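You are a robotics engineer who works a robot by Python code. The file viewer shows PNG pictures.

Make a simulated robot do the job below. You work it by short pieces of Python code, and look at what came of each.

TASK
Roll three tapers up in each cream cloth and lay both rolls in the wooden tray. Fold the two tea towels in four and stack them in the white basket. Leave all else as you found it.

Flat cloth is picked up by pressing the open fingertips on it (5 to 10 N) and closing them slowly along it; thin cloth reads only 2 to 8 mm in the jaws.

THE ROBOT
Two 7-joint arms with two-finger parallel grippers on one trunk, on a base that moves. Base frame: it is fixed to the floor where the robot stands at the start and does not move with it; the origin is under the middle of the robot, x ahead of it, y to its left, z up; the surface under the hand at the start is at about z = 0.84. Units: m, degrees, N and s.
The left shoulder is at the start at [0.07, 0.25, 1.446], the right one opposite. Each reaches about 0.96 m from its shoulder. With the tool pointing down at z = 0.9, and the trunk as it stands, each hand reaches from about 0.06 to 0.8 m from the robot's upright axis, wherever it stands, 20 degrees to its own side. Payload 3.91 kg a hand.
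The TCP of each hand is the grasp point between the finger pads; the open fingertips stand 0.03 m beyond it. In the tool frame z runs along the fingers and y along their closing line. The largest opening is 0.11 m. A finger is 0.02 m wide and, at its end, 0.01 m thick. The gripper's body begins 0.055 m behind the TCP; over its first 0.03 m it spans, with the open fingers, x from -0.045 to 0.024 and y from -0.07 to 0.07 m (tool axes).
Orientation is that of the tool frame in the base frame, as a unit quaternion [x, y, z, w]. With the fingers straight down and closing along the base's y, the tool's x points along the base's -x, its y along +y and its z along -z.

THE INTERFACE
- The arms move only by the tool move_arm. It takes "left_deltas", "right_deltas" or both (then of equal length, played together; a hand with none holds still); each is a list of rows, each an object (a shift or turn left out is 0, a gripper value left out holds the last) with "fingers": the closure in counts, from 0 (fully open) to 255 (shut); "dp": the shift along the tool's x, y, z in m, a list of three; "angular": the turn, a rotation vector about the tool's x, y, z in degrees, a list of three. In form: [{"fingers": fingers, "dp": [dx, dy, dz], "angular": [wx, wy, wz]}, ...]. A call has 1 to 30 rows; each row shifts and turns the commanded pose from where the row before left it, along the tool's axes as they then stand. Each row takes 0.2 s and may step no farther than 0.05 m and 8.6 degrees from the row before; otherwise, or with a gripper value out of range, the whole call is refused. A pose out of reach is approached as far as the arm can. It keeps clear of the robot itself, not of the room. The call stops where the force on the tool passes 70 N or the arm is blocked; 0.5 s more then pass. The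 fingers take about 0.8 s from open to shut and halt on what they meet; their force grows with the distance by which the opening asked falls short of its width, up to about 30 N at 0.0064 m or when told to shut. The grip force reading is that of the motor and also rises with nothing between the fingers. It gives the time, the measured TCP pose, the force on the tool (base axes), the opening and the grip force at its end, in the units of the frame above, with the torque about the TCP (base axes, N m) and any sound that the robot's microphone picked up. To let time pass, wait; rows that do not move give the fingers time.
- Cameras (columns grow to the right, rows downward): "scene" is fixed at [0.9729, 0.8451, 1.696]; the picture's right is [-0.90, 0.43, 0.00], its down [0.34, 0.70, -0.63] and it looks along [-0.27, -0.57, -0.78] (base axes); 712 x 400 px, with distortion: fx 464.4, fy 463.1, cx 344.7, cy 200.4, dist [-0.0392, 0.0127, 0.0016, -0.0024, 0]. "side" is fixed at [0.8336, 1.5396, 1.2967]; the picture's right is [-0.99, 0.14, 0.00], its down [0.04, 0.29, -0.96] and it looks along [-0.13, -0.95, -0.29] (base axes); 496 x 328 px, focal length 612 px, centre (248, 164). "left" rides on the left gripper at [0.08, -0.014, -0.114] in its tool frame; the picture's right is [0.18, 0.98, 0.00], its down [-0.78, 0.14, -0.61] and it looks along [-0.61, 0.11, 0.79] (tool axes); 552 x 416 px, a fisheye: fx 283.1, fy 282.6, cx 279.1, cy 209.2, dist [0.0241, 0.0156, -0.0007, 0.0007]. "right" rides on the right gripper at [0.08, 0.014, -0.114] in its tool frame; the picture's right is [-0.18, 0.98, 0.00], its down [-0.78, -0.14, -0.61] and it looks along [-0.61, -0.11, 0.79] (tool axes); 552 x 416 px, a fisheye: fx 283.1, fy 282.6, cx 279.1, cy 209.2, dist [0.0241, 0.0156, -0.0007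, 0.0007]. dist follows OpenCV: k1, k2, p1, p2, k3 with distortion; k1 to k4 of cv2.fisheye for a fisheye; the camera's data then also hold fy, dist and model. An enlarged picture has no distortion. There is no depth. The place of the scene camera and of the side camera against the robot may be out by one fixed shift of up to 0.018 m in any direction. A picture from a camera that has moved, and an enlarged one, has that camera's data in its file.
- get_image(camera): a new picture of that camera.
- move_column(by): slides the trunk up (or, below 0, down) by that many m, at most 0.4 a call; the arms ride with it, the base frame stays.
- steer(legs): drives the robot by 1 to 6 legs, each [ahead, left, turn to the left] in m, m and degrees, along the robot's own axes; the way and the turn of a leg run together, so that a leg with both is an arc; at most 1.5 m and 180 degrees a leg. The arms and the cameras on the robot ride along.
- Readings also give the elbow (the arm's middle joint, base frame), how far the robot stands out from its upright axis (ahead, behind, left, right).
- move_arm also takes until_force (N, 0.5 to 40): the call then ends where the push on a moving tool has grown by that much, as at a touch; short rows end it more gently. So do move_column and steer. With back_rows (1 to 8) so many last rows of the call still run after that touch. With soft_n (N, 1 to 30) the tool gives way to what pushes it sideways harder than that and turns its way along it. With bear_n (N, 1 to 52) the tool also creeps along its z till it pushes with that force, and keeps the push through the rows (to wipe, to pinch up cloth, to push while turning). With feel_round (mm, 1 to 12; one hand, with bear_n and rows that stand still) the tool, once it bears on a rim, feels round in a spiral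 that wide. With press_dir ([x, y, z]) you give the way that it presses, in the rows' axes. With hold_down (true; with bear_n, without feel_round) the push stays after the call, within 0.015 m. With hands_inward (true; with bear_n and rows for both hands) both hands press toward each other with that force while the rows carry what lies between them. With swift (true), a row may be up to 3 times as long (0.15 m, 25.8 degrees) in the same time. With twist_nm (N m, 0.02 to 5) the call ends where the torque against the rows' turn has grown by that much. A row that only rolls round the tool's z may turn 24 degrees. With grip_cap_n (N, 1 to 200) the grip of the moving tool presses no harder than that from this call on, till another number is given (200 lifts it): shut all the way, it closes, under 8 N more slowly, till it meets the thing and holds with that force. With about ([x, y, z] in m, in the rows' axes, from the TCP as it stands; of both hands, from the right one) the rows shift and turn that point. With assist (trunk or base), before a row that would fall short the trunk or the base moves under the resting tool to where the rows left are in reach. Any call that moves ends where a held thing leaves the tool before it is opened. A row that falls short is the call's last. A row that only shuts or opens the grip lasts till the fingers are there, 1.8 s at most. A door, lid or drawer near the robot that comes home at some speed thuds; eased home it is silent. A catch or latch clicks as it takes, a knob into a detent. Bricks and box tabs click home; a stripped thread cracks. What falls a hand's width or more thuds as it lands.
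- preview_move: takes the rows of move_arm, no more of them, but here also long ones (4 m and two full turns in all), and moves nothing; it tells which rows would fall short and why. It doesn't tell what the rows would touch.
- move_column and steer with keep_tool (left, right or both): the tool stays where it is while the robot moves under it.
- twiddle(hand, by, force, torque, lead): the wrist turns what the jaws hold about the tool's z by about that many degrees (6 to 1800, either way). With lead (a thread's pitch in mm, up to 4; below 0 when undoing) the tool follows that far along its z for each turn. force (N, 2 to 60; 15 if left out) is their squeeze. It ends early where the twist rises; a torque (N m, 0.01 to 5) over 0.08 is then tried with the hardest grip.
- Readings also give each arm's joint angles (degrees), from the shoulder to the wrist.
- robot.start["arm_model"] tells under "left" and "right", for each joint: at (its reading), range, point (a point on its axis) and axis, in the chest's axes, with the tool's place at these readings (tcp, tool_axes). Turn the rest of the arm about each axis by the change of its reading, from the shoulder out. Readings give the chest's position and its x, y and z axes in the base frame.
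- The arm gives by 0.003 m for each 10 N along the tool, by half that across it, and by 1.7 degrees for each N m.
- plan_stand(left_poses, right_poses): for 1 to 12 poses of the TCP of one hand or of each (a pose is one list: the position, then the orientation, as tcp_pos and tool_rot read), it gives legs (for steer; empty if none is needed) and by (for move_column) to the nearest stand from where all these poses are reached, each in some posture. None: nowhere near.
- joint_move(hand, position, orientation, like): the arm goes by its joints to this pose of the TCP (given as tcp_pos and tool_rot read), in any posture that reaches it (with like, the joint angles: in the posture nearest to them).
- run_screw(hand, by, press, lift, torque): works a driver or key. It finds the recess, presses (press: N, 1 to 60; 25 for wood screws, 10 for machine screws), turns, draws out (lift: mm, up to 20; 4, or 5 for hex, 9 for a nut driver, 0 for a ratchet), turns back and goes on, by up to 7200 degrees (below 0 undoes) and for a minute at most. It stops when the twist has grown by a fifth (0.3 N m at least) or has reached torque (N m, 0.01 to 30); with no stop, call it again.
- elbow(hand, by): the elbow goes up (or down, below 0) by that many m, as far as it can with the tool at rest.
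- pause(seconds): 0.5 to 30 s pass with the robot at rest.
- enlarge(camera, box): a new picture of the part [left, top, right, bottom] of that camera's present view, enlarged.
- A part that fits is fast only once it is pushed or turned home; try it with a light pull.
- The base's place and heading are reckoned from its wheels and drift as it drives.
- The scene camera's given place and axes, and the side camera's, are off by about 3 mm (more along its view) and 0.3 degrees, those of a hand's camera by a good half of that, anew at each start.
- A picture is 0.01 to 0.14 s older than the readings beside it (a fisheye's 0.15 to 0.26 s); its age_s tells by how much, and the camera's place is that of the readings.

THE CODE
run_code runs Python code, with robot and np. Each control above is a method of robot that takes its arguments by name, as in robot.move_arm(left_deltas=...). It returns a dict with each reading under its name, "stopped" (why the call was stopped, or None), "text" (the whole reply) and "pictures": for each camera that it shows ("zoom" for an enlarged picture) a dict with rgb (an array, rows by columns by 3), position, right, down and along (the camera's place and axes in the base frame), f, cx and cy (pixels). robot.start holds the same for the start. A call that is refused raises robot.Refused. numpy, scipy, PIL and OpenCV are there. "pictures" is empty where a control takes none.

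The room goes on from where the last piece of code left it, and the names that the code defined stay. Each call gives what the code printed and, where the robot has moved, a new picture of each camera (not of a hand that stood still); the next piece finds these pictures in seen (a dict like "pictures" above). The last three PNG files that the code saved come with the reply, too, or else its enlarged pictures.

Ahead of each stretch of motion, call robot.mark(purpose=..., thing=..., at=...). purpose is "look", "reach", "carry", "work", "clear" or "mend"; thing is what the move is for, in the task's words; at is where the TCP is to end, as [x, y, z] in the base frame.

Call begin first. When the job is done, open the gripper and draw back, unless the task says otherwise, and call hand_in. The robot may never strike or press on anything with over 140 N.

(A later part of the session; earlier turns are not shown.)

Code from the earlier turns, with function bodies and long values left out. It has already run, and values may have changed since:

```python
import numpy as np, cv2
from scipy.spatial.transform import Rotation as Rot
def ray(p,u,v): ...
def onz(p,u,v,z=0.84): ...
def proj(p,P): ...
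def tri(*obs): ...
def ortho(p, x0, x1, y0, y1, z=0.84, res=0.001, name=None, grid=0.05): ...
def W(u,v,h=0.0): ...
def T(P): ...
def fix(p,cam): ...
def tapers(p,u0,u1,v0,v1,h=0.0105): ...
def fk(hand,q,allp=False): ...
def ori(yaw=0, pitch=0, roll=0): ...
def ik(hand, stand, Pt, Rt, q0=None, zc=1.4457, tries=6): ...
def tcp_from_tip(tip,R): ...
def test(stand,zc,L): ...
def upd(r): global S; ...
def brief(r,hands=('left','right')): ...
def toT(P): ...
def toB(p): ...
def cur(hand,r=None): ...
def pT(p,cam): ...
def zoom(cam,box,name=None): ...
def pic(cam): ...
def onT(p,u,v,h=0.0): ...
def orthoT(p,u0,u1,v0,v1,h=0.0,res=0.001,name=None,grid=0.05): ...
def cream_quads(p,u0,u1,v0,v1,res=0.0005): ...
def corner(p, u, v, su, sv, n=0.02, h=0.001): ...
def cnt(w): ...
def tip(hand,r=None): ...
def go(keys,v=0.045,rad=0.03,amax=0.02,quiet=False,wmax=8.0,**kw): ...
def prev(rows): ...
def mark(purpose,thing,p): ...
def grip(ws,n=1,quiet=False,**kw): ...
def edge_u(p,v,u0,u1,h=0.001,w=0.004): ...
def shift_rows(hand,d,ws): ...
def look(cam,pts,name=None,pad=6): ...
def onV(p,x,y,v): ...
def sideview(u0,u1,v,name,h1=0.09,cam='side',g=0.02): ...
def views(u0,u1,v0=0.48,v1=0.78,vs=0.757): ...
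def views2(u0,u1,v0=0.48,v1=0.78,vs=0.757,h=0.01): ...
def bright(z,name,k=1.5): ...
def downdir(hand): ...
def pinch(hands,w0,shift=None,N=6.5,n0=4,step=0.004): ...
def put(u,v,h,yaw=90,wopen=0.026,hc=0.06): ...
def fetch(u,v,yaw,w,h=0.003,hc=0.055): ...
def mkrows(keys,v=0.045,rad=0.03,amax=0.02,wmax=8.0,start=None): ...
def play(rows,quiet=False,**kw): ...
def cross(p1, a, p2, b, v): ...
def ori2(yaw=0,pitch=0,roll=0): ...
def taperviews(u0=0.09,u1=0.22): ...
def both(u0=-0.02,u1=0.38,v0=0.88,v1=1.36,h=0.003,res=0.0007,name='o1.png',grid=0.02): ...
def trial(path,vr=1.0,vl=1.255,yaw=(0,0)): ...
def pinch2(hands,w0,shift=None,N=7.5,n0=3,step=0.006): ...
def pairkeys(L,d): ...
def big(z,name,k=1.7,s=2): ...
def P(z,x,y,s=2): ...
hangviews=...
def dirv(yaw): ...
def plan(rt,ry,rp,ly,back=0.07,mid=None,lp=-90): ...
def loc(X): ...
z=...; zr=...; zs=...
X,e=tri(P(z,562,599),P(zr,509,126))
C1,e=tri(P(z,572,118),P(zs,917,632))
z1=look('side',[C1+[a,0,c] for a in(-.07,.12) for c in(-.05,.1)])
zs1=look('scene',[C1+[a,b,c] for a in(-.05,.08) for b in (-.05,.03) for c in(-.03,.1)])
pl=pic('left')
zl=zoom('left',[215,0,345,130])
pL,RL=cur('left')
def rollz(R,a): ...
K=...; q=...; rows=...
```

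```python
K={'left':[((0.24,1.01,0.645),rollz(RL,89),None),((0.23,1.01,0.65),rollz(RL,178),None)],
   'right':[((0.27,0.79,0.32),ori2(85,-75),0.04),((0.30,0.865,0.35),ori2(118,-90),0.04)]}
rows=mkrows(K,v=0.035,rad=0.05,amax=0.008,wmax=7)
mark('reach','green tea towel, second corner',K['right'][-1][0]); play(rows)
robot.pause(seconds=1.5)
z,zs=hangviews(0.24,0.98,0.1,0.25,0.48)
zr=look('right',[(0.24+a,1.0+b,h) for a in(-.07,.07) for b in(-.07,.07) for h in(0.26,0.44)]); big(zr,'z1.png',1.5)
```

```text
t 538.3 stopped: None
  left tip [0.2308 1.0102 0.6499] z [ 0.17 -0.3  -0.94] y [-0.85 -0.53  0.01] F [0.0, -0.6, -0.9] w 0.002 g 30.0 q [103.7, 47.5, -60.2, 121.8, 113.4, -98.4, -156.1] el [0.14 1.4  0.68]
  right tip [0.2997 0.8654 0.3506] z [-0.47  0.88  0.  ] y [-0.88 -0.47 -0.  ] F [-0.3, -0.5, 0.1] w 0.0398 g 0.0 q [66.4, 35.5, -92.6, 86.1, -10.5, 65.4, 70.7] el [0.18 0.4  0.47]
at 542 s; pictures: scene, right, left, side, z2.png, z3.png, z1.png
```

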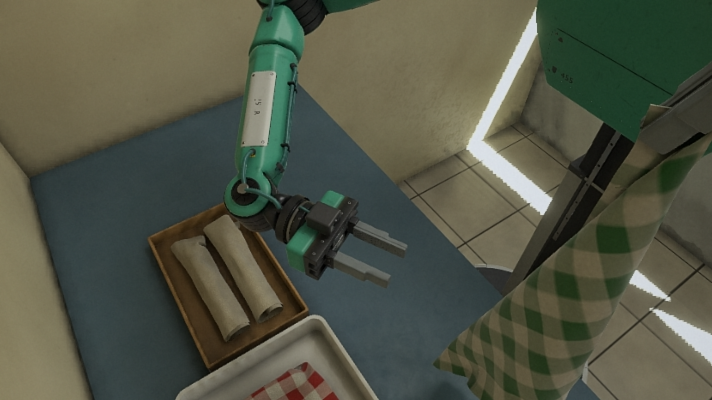

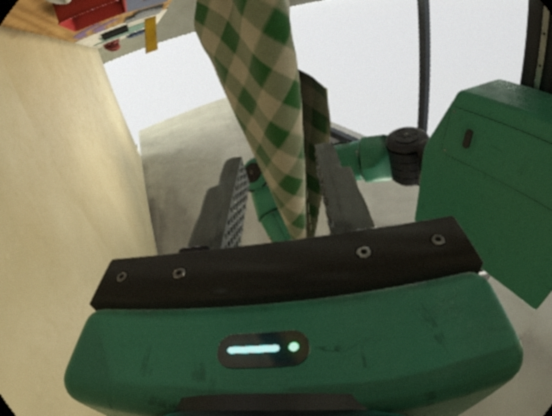

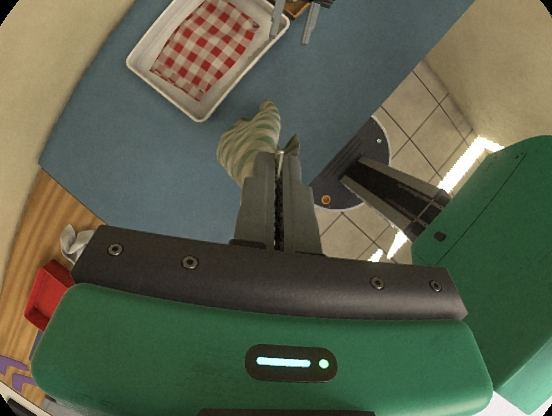

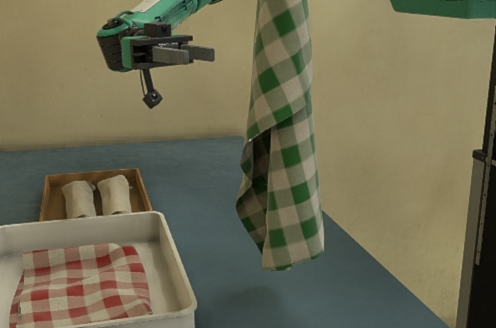

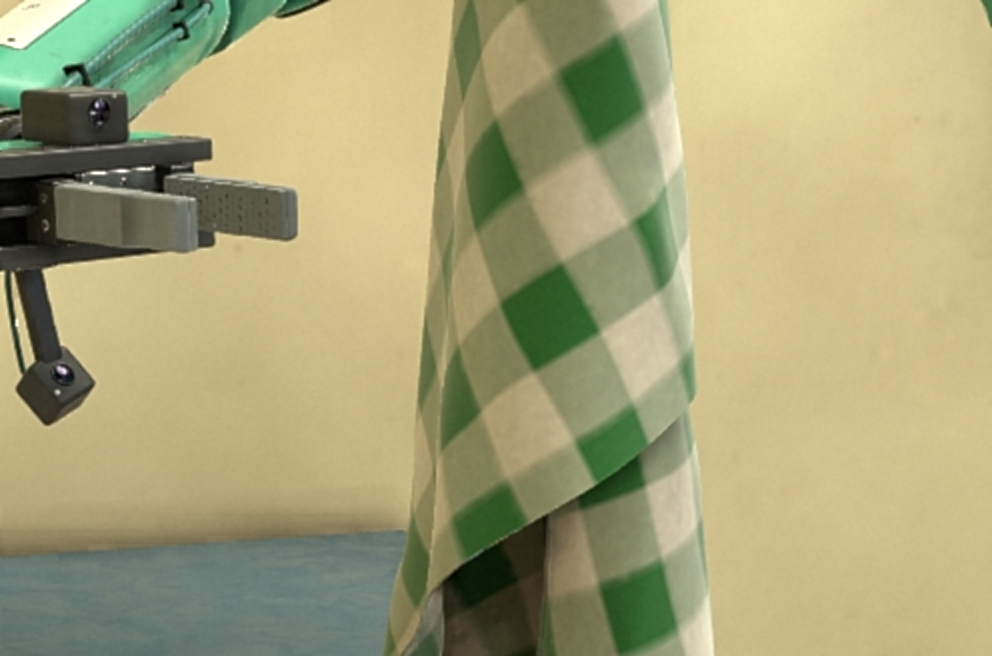

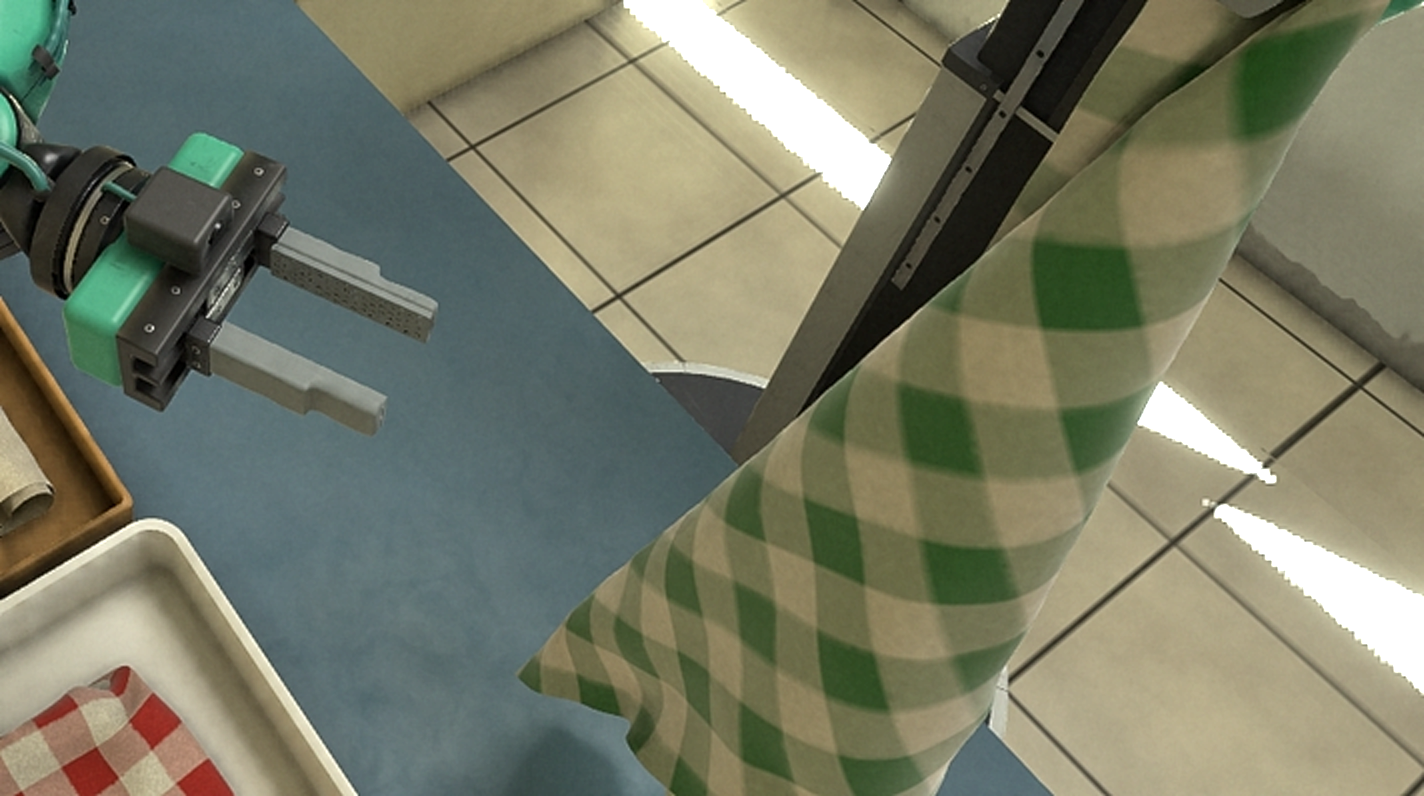

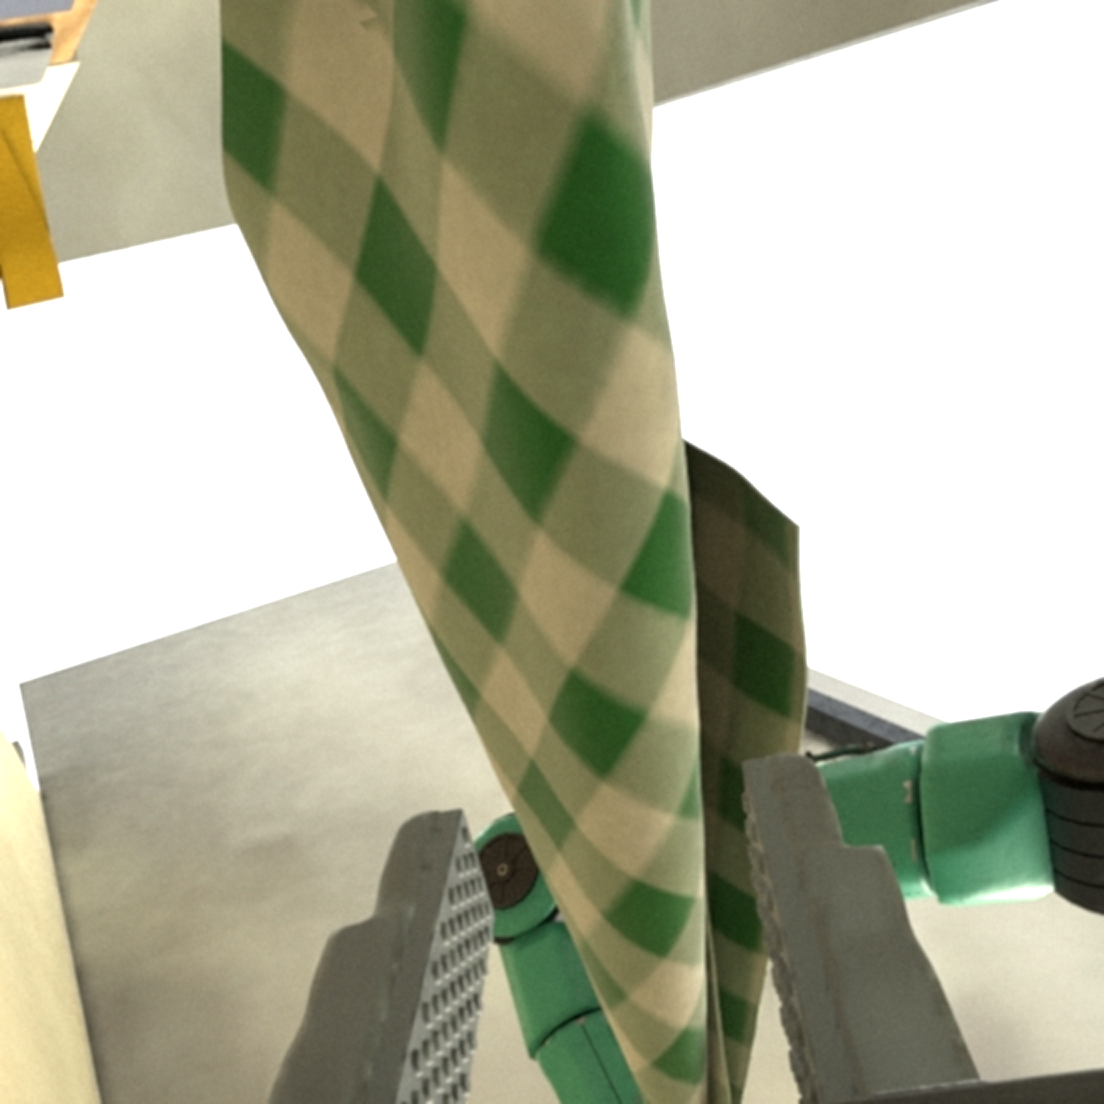

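```python
zl=zoom('left',[235,90,335,190]); big(zl,'z2.png',1.7)
zr=look('right',[(0.22+a,1.01+b,h) for a in(-.03,.03) for b in(-.03,.03) for h in(0.33,0.42)]); big(zr,'z1.png',2.2)
```

```text
at 542 s; pictures: z2.png, z1.png
```

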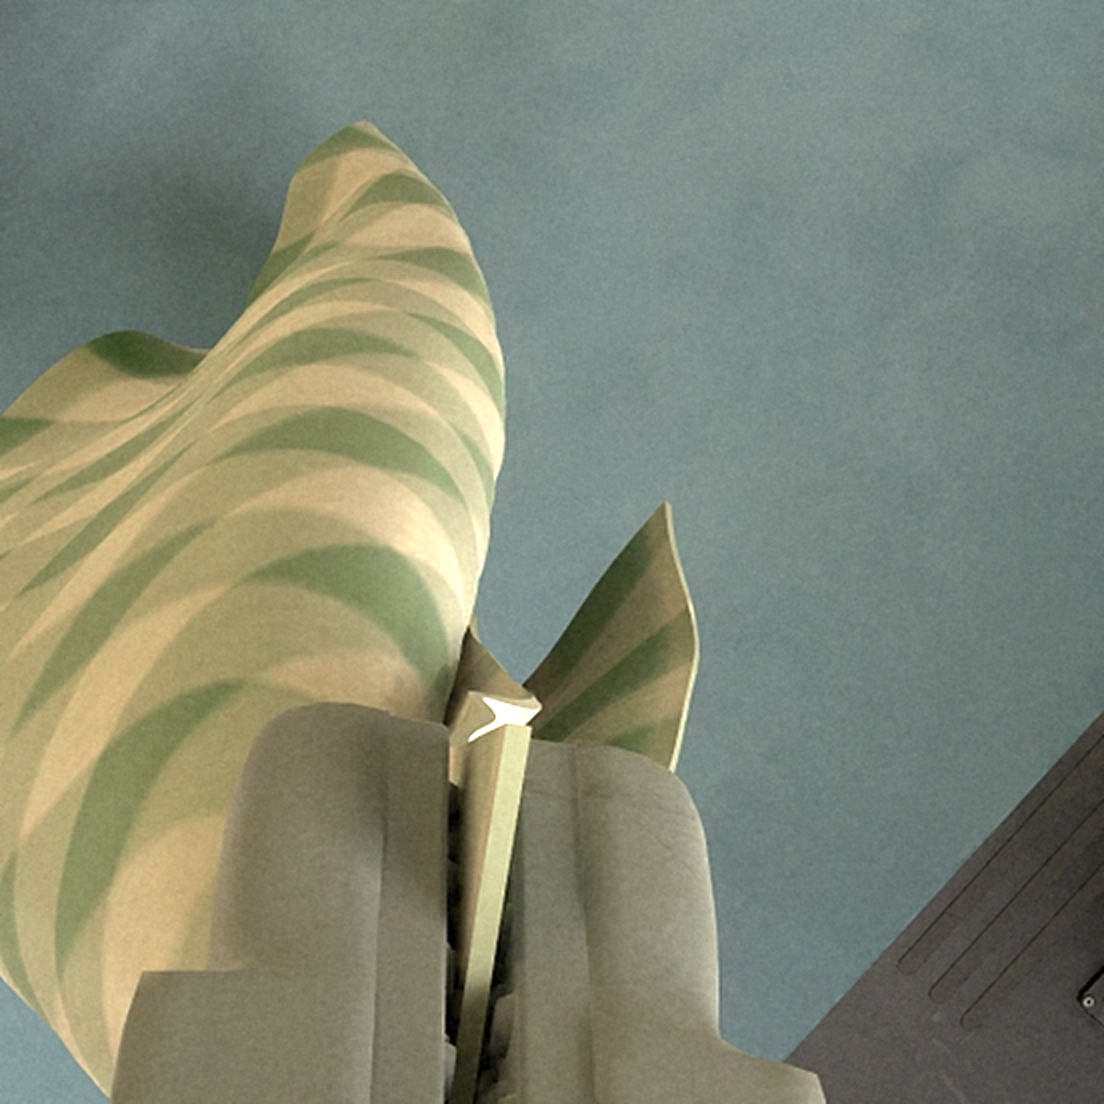

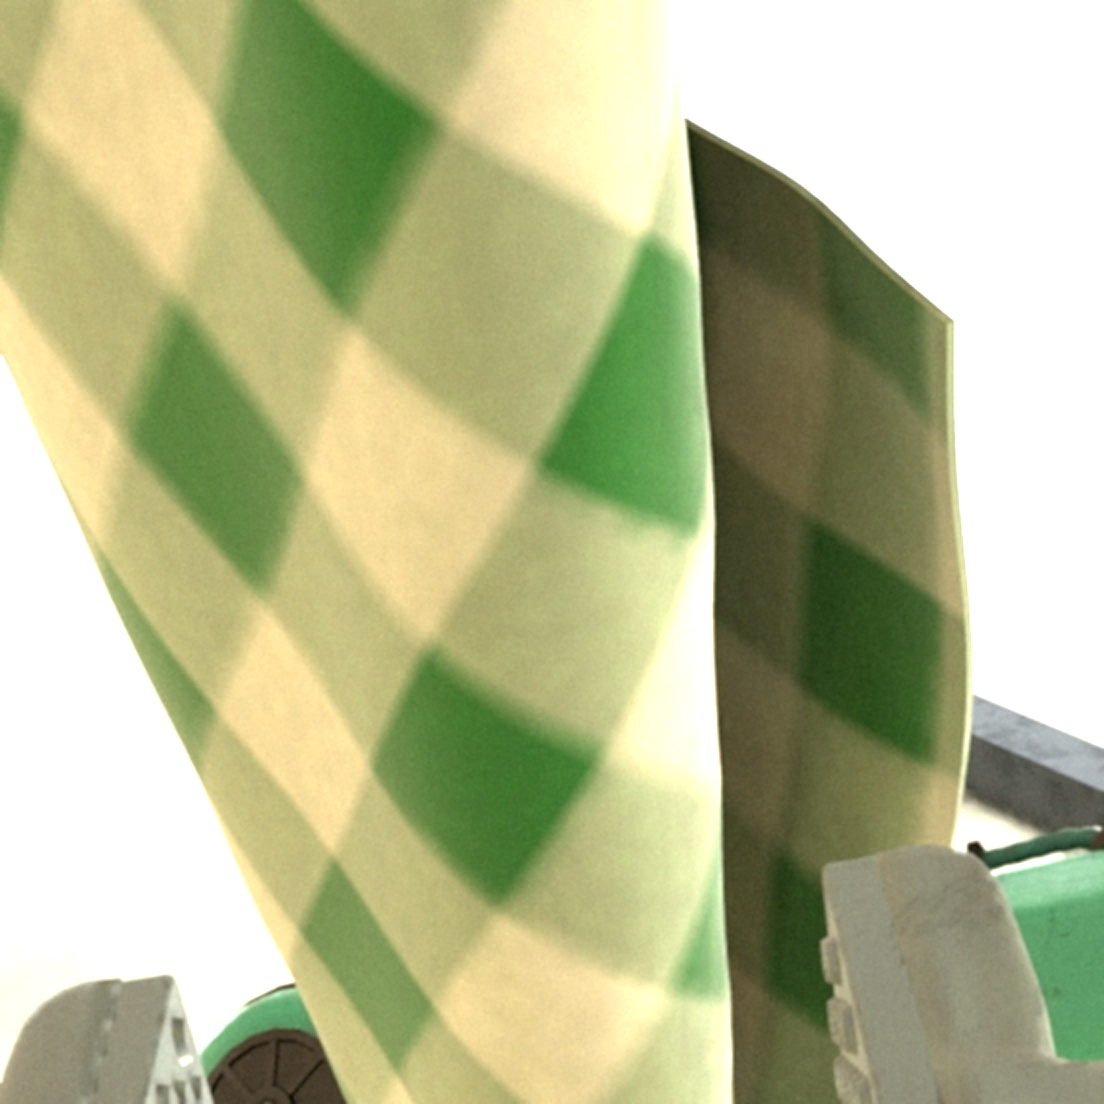

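```python
C1,e=tri(P(zl,667,502),P(zr,951,321)); print(C1.round(4),e)
for nm,a,b in [('long .03',(622,555),(815,200)),('short .04',(692,615),(966,612)),('short .065',(695,680),(965,775))]:
    X,e=tri(P(zl,*a),P(zr,*b)); print(nm,X.round(4),np.round(e,4),np.linalg.norm(X-C1).round(4))
# points along the long edge by ray-to-curve search
for b in [(815,200),(690,123)]:
    best=min(((tri(P(zl,x,y),P(zr,*b))[1][0],x,y) for x,y in zip(np.linspace(667,525,40),np.interp(np.linspace(667,525,40),[525,560,610,667],[682,635,568,502]))))
    print(b,best,tri(P(zl,best[1],best[2]),P(zr,*b))[0].round(4))
# body silhouette at the corner's height seen from above
for a in [(480,560),(497,480),(503,400),(465,635)]: print(onT(*P(zl,*a),C1[2]).round(3))
print(onT(*P(zr,705,330),C1[2]+0.002))
```

```text
[0.1932 0.97   0.3473] [0.004308223501601837, 0.0043082235016018355]
long .03 [0.1953 0.9831 0.3358] [0.0003 0.0003] 0.0175
short .04 [0.185  0.9815 0.385 ] [0.0039 0.0039] 0.0403
short .065 [0.1824 0.9882 0.4092] [0.0042 0.0042] 0.0654
(815, 200) (0.00010375120918035831, np.float64(616.025641025641), np.float64(561.0229419703104)) [0.195  0.9842 0.336 ]
(690, 123) (0.001211551812281401, np.float64(525.0), np.float64(682.0)) [0.1937 1.0091 0.3303]
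[0.213 0.999 0.347]
[0.219 0.988 0.347]
[0.226 0.978 0.347]
[0.207 1.009 0.347]
[0.20306231 0.99744341 0.34929116]
at 542 s; pictures: none, as the robot has not moved
```

```python
zr0=zr; o0=P(zr0,951,321)
Rg=ori2(92,-76); Tg=np.array([0.190,0.995,0.351]); pre=Tg-0.045*Rg[:,2]
rows=mkrows({'right':[((0.215,0.905,0.362),ori2(98,-80),0.03),(pre,Rg,0.03)]},v=0.03,rad=0.03,amax=0.012); q=prev(rows)
if 'every row' in q['text']:
    mark('reach','green tea towel, second corner',pre); play(rows)
    zr=look('right',[(0.195+a,0.98+b,h) for a in(-.03,.03) for b in(-.03,.03) for h in(0.32,0.39)]); big(zr,'z1.png',1.8)
    zl=zoom('left',[245,80,345,180]); big(zl,'z2.png',1.7)
```

```text
8 rows: every row is in reach
t 543.9 stopped: None
  right tip [0.1906 0.9516 0.3617] z [-0.04  0.97 -0.24] y [-1.   -0.04 -0.  ] F [0.2, -0.6, 0.2] w 0.0298 g 0.1 q [74.5, 38.5, -106.3, 124.1, -18.2, 1.6, 82.4] el [0.18 0.38 0.51]
at 545 s; pictures: scene, right, side, z1.png, z2.png
```

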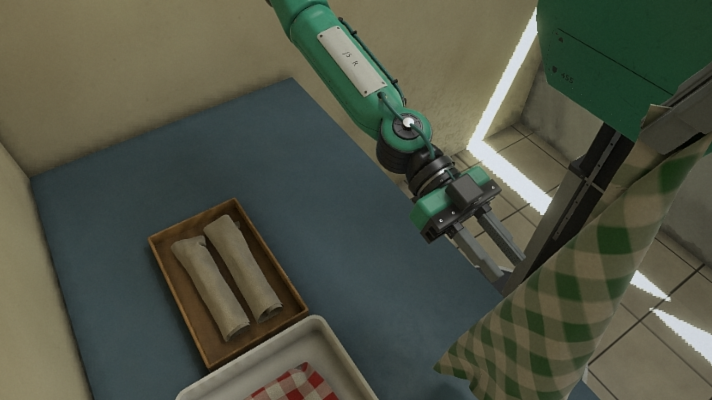

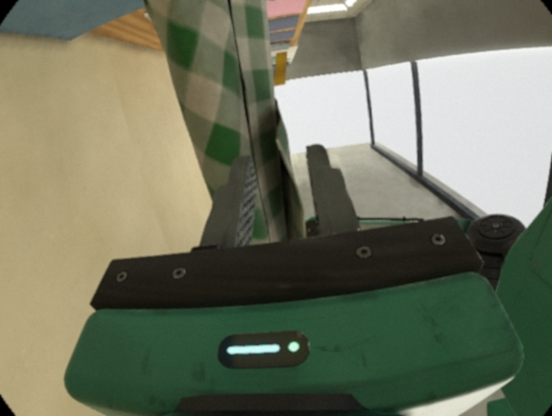

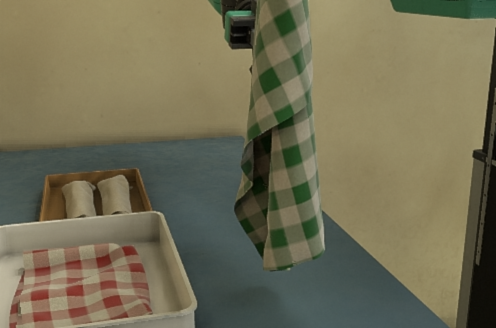

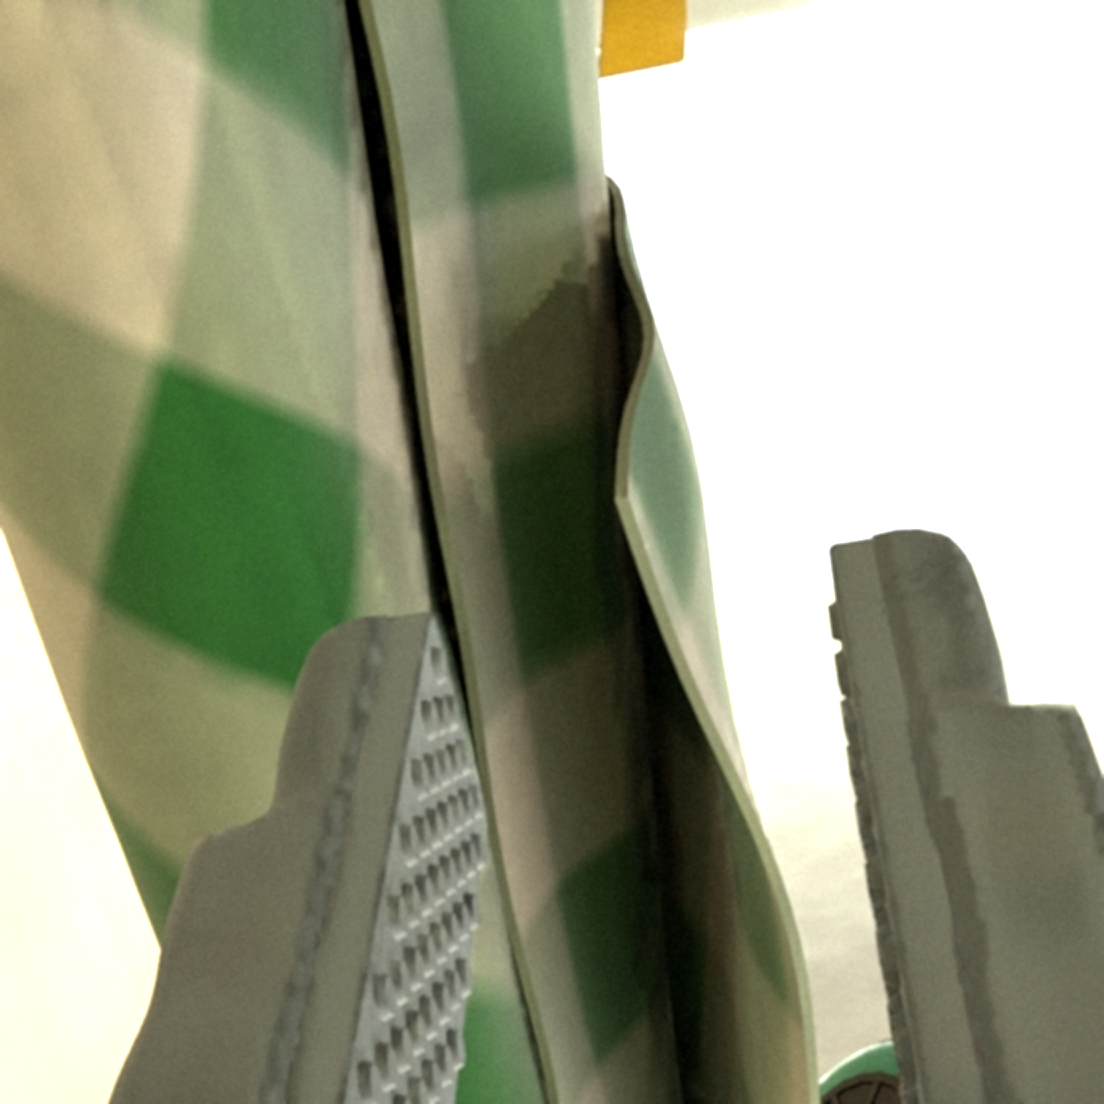

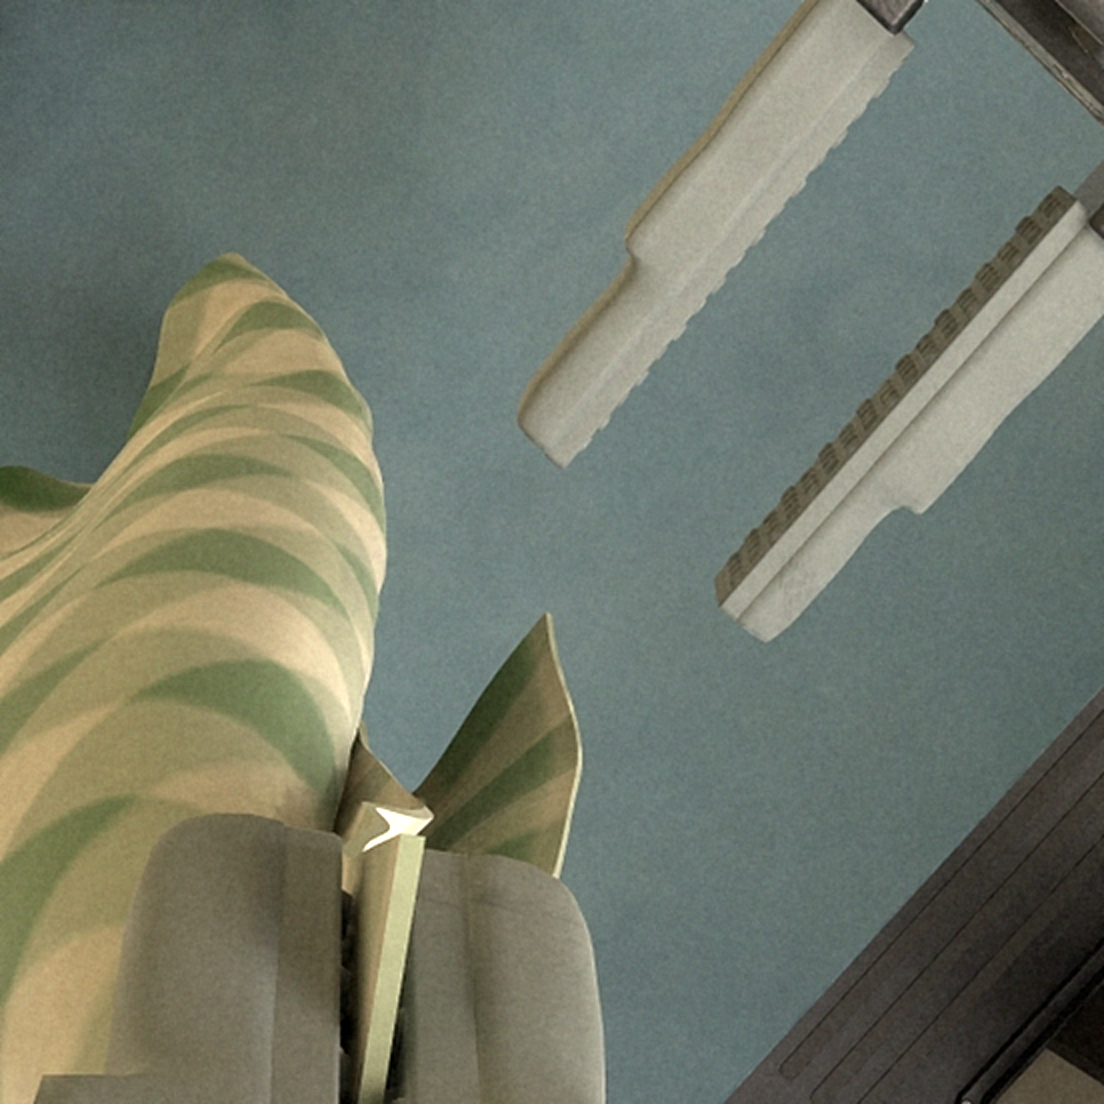

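```python
C1r,e=tri(o0,P(zr,620,498)); print(C1r.round(4),e)
p,R=cur('right'); t=tip('right'); print('local',(R.T@(C1r-t)).round(4))
# check from the left camera, relative to the right fingertips
a=onT(*P(zl,565,467),0.371); b=onT(*P(zl,720,605),0.371); c=onT(*P(zl,548,613),C1r[2]); print(a,b,(a+b)/2,c,c-(a+b)/2)
```

```text
[0.191  0.9656 0.348 ] [0.0006400931947948956, 0.0006400931947948178]
local [ 0.0101 -0.001   0.0168]
[0.21333133 0.95691181 0.371     ] [0.18178466 0.95578454 0.371     ] [0.197558   0.95634817 0.371     ] [0.19790389 0.97298588 0.34795505] [ 0.00034589  0.01663771 -0.02304495]
at 545 s; pictures: none, as the robot has not moved
```

```python
Tg=t+R@np.array([-0.003,0.001,0.039]); mark('reach','green tea towel, second corner',Tg)
rows=mkrows({'right':[(Tg,None,None)]},v=0.015,amax=0.01)
rows['right']+= [{'fingers':cnt(w)} for w in (0.015,0.0,0.0)]+[{}]
play(rows)
zr=look('right',[(0.195+a,0.98+b,h) for a in(-.03,.03) for b in(-.03,.03) for h in(0.32,0.39)]); big(zr,'z1.png',1.8)
zl=zoom('left',[245,80,345,180]); big(zl,'z2.png',1.7)
```

```text
t 547.1 stopped: None
  right tip [0.1886 0.9898 0.3557] z [-0.03  0.97 -0.24] y [-1.   -0.04 -0.  ] F [0.0, -0.4, 0.3] w 0.002 g 30.1 q [74.6, 32.1, -106.9, 121.6, -17.0, -2.4, 82.4] el [0.2  0.42 0.51]
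at 547 s; pictures: scene, right, side, z1.png, z2.png
```

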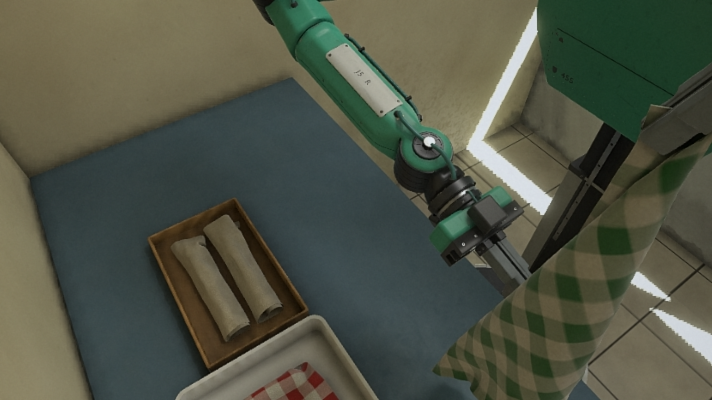

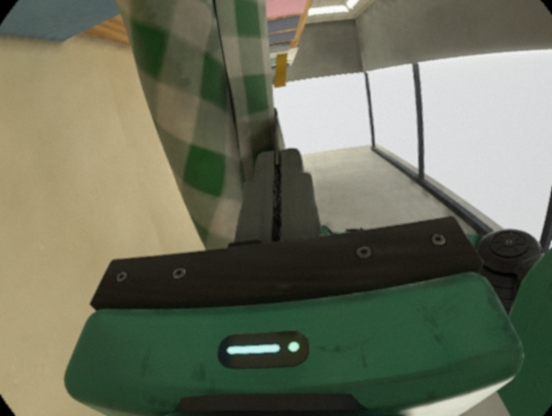

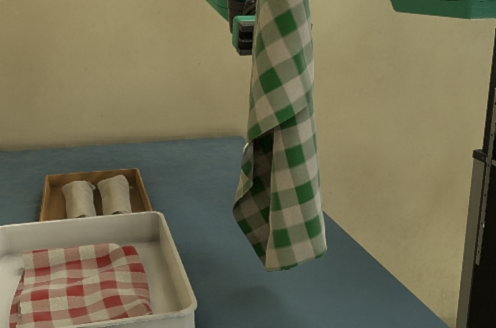

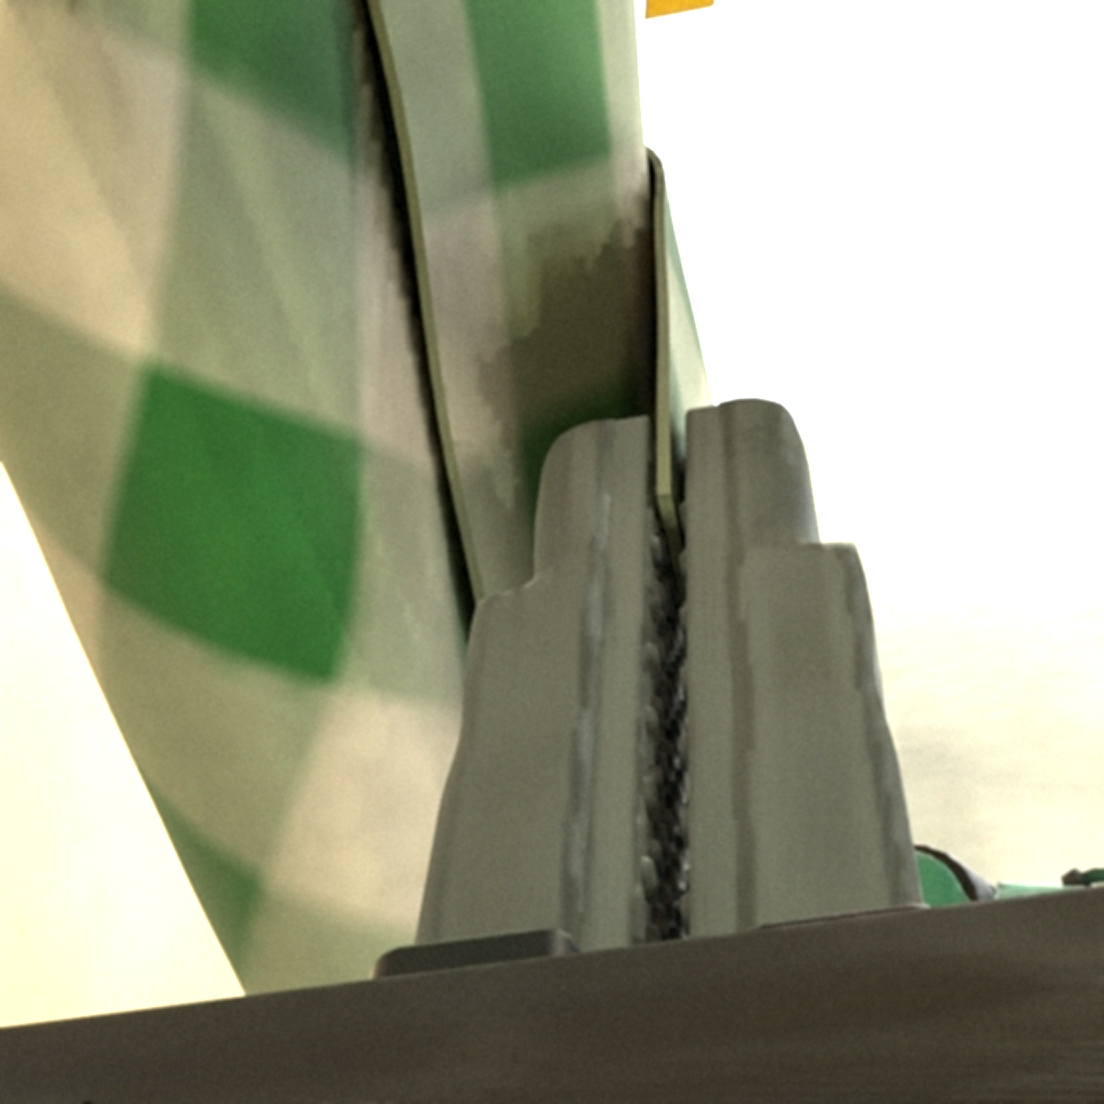

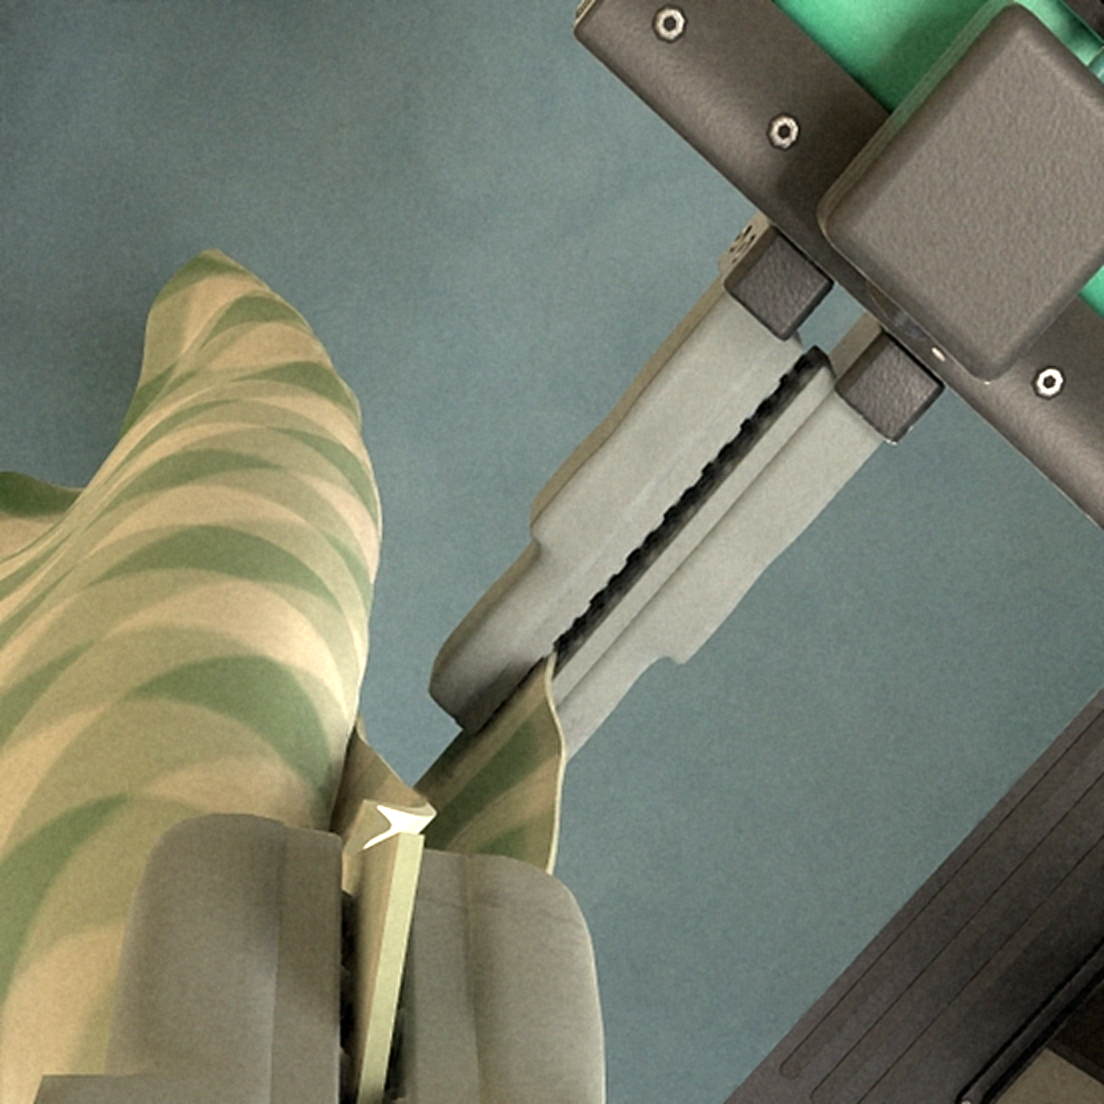

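```python
K={'left':[((0.25,1.01,0.63),ori(-190,-15,-12),None),((0.29,1.01,0.615),ori(-140,-20,-5),None),((0.315,1.015,0.60),ori(-90,-25),None)],
   'right':[((0.22,0.875,0.40),ori(92,-3,58),None),((0.28,0.775,0.49),ori(90,-18,28),None),((0.315,0.725,0.60),ori(90,-25),None)]}
rows=mkrows(K,v=0.03,rad=0.05,amax=0.01,wmax=7.5); q=prev(rows)
if 'every row' in q['text']:
    mark('work','green tea towel',K['right'][-1][0]); play(rows); robot.pause(seconds=1.0)
    z,zs=hangviews(0.31,0.87,0.18,0.0,0.62)
```

```text
22 rows: every row is in reach
t 554.0 stopped: None
  left tip [0.3141 1.0142 0.5999] z [ 0.42  0.   -0.91] y [ 0.91 -0.01  0.42] F [-0.1, -0.6, -0.2] w 0.002 g 29.7 q [112.1, 42.5, -81.5, 121.4, 91.4, -96.9, -11.7] el [0.15 1.37 0.72]
  right tip [0.3147 0.7245 0.5997] z [ 0.43  0.   -0.9 ] y [-0.9  -0.   -0.43] F [0.3, -0.1, -0.2] w 0.002 g 31.0 q [116.9, 41.5, -87.1, 121.1, 92.9, -92.7, -10.4] el [0.15 0.36 0.75]
at 557 s; pictures: scene, right, left, side, z2.png, z3.png
```

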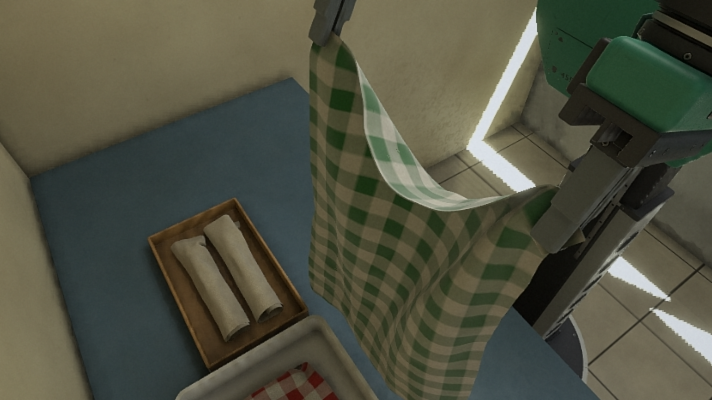

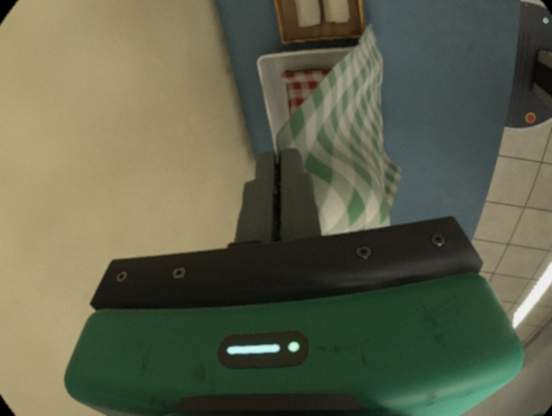

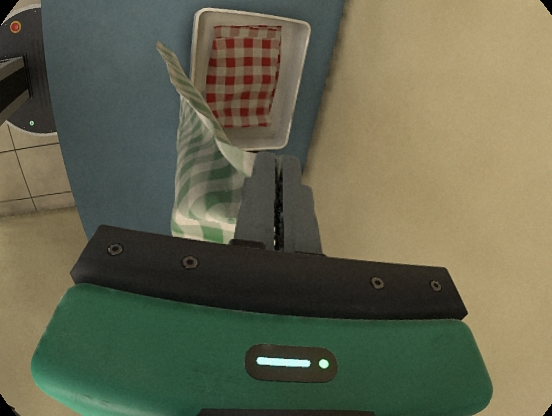

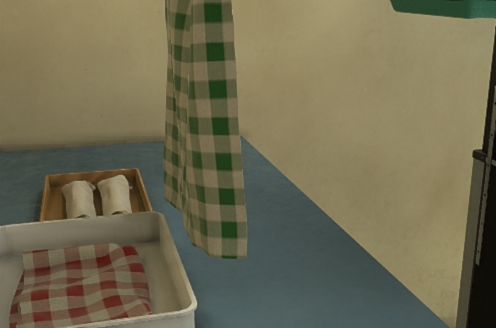

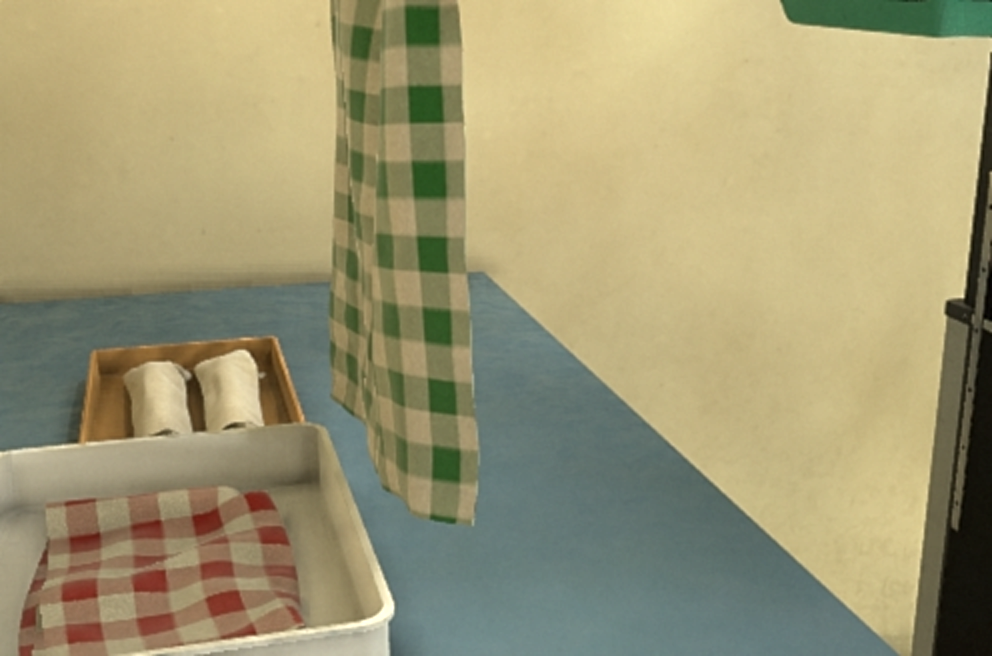

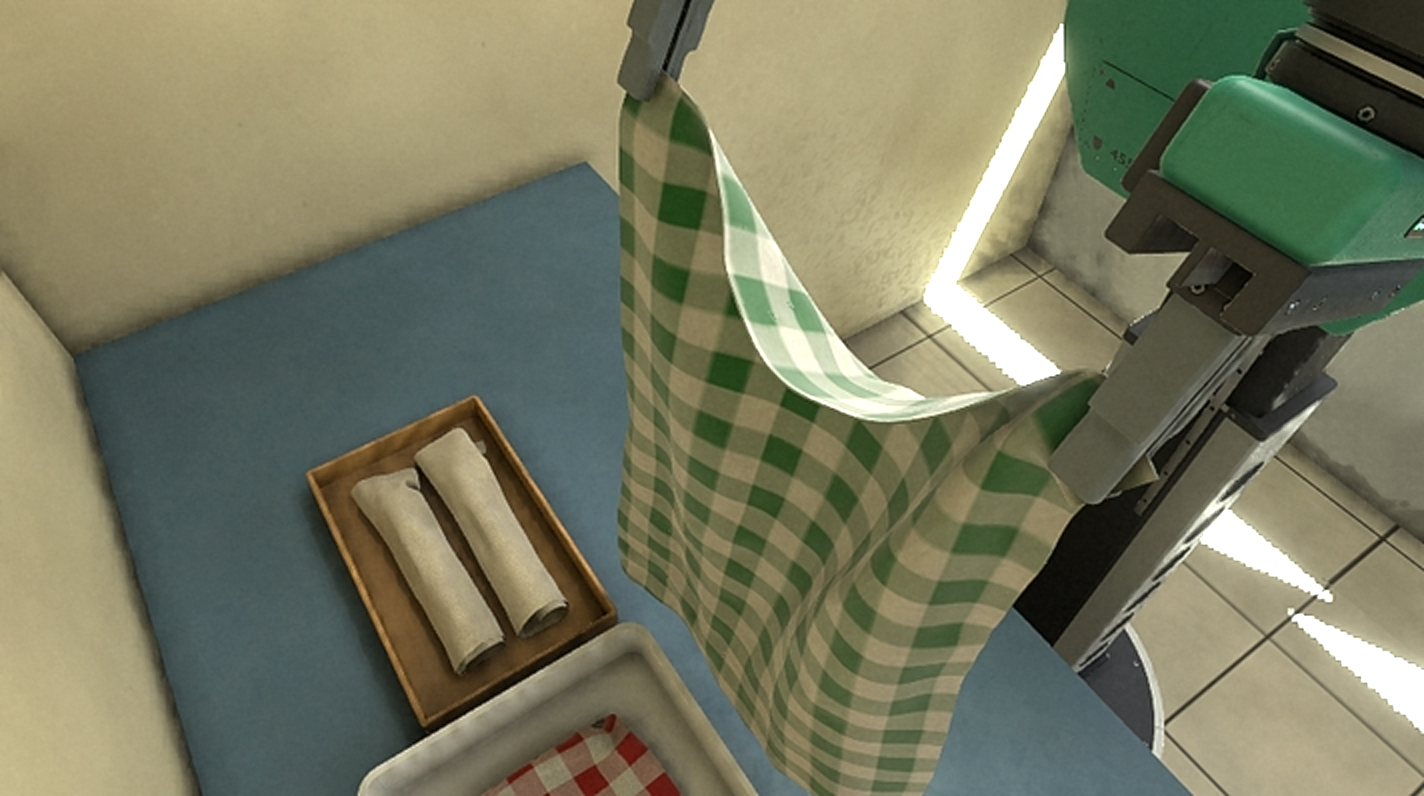

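```python
zl=zoom('left',[130,15,270,255]); big(zl,'z1.png',1.5)
zr=zoom('right',[270,10,420,240]); big(zr,'z2.png',1.5)
zs2=zoom('scene',[300,20,600,260]); big(zs2,'z3.png',1.6)
```

```text
at 557 s; pictures: z1.png, z2.png, z3.png
```

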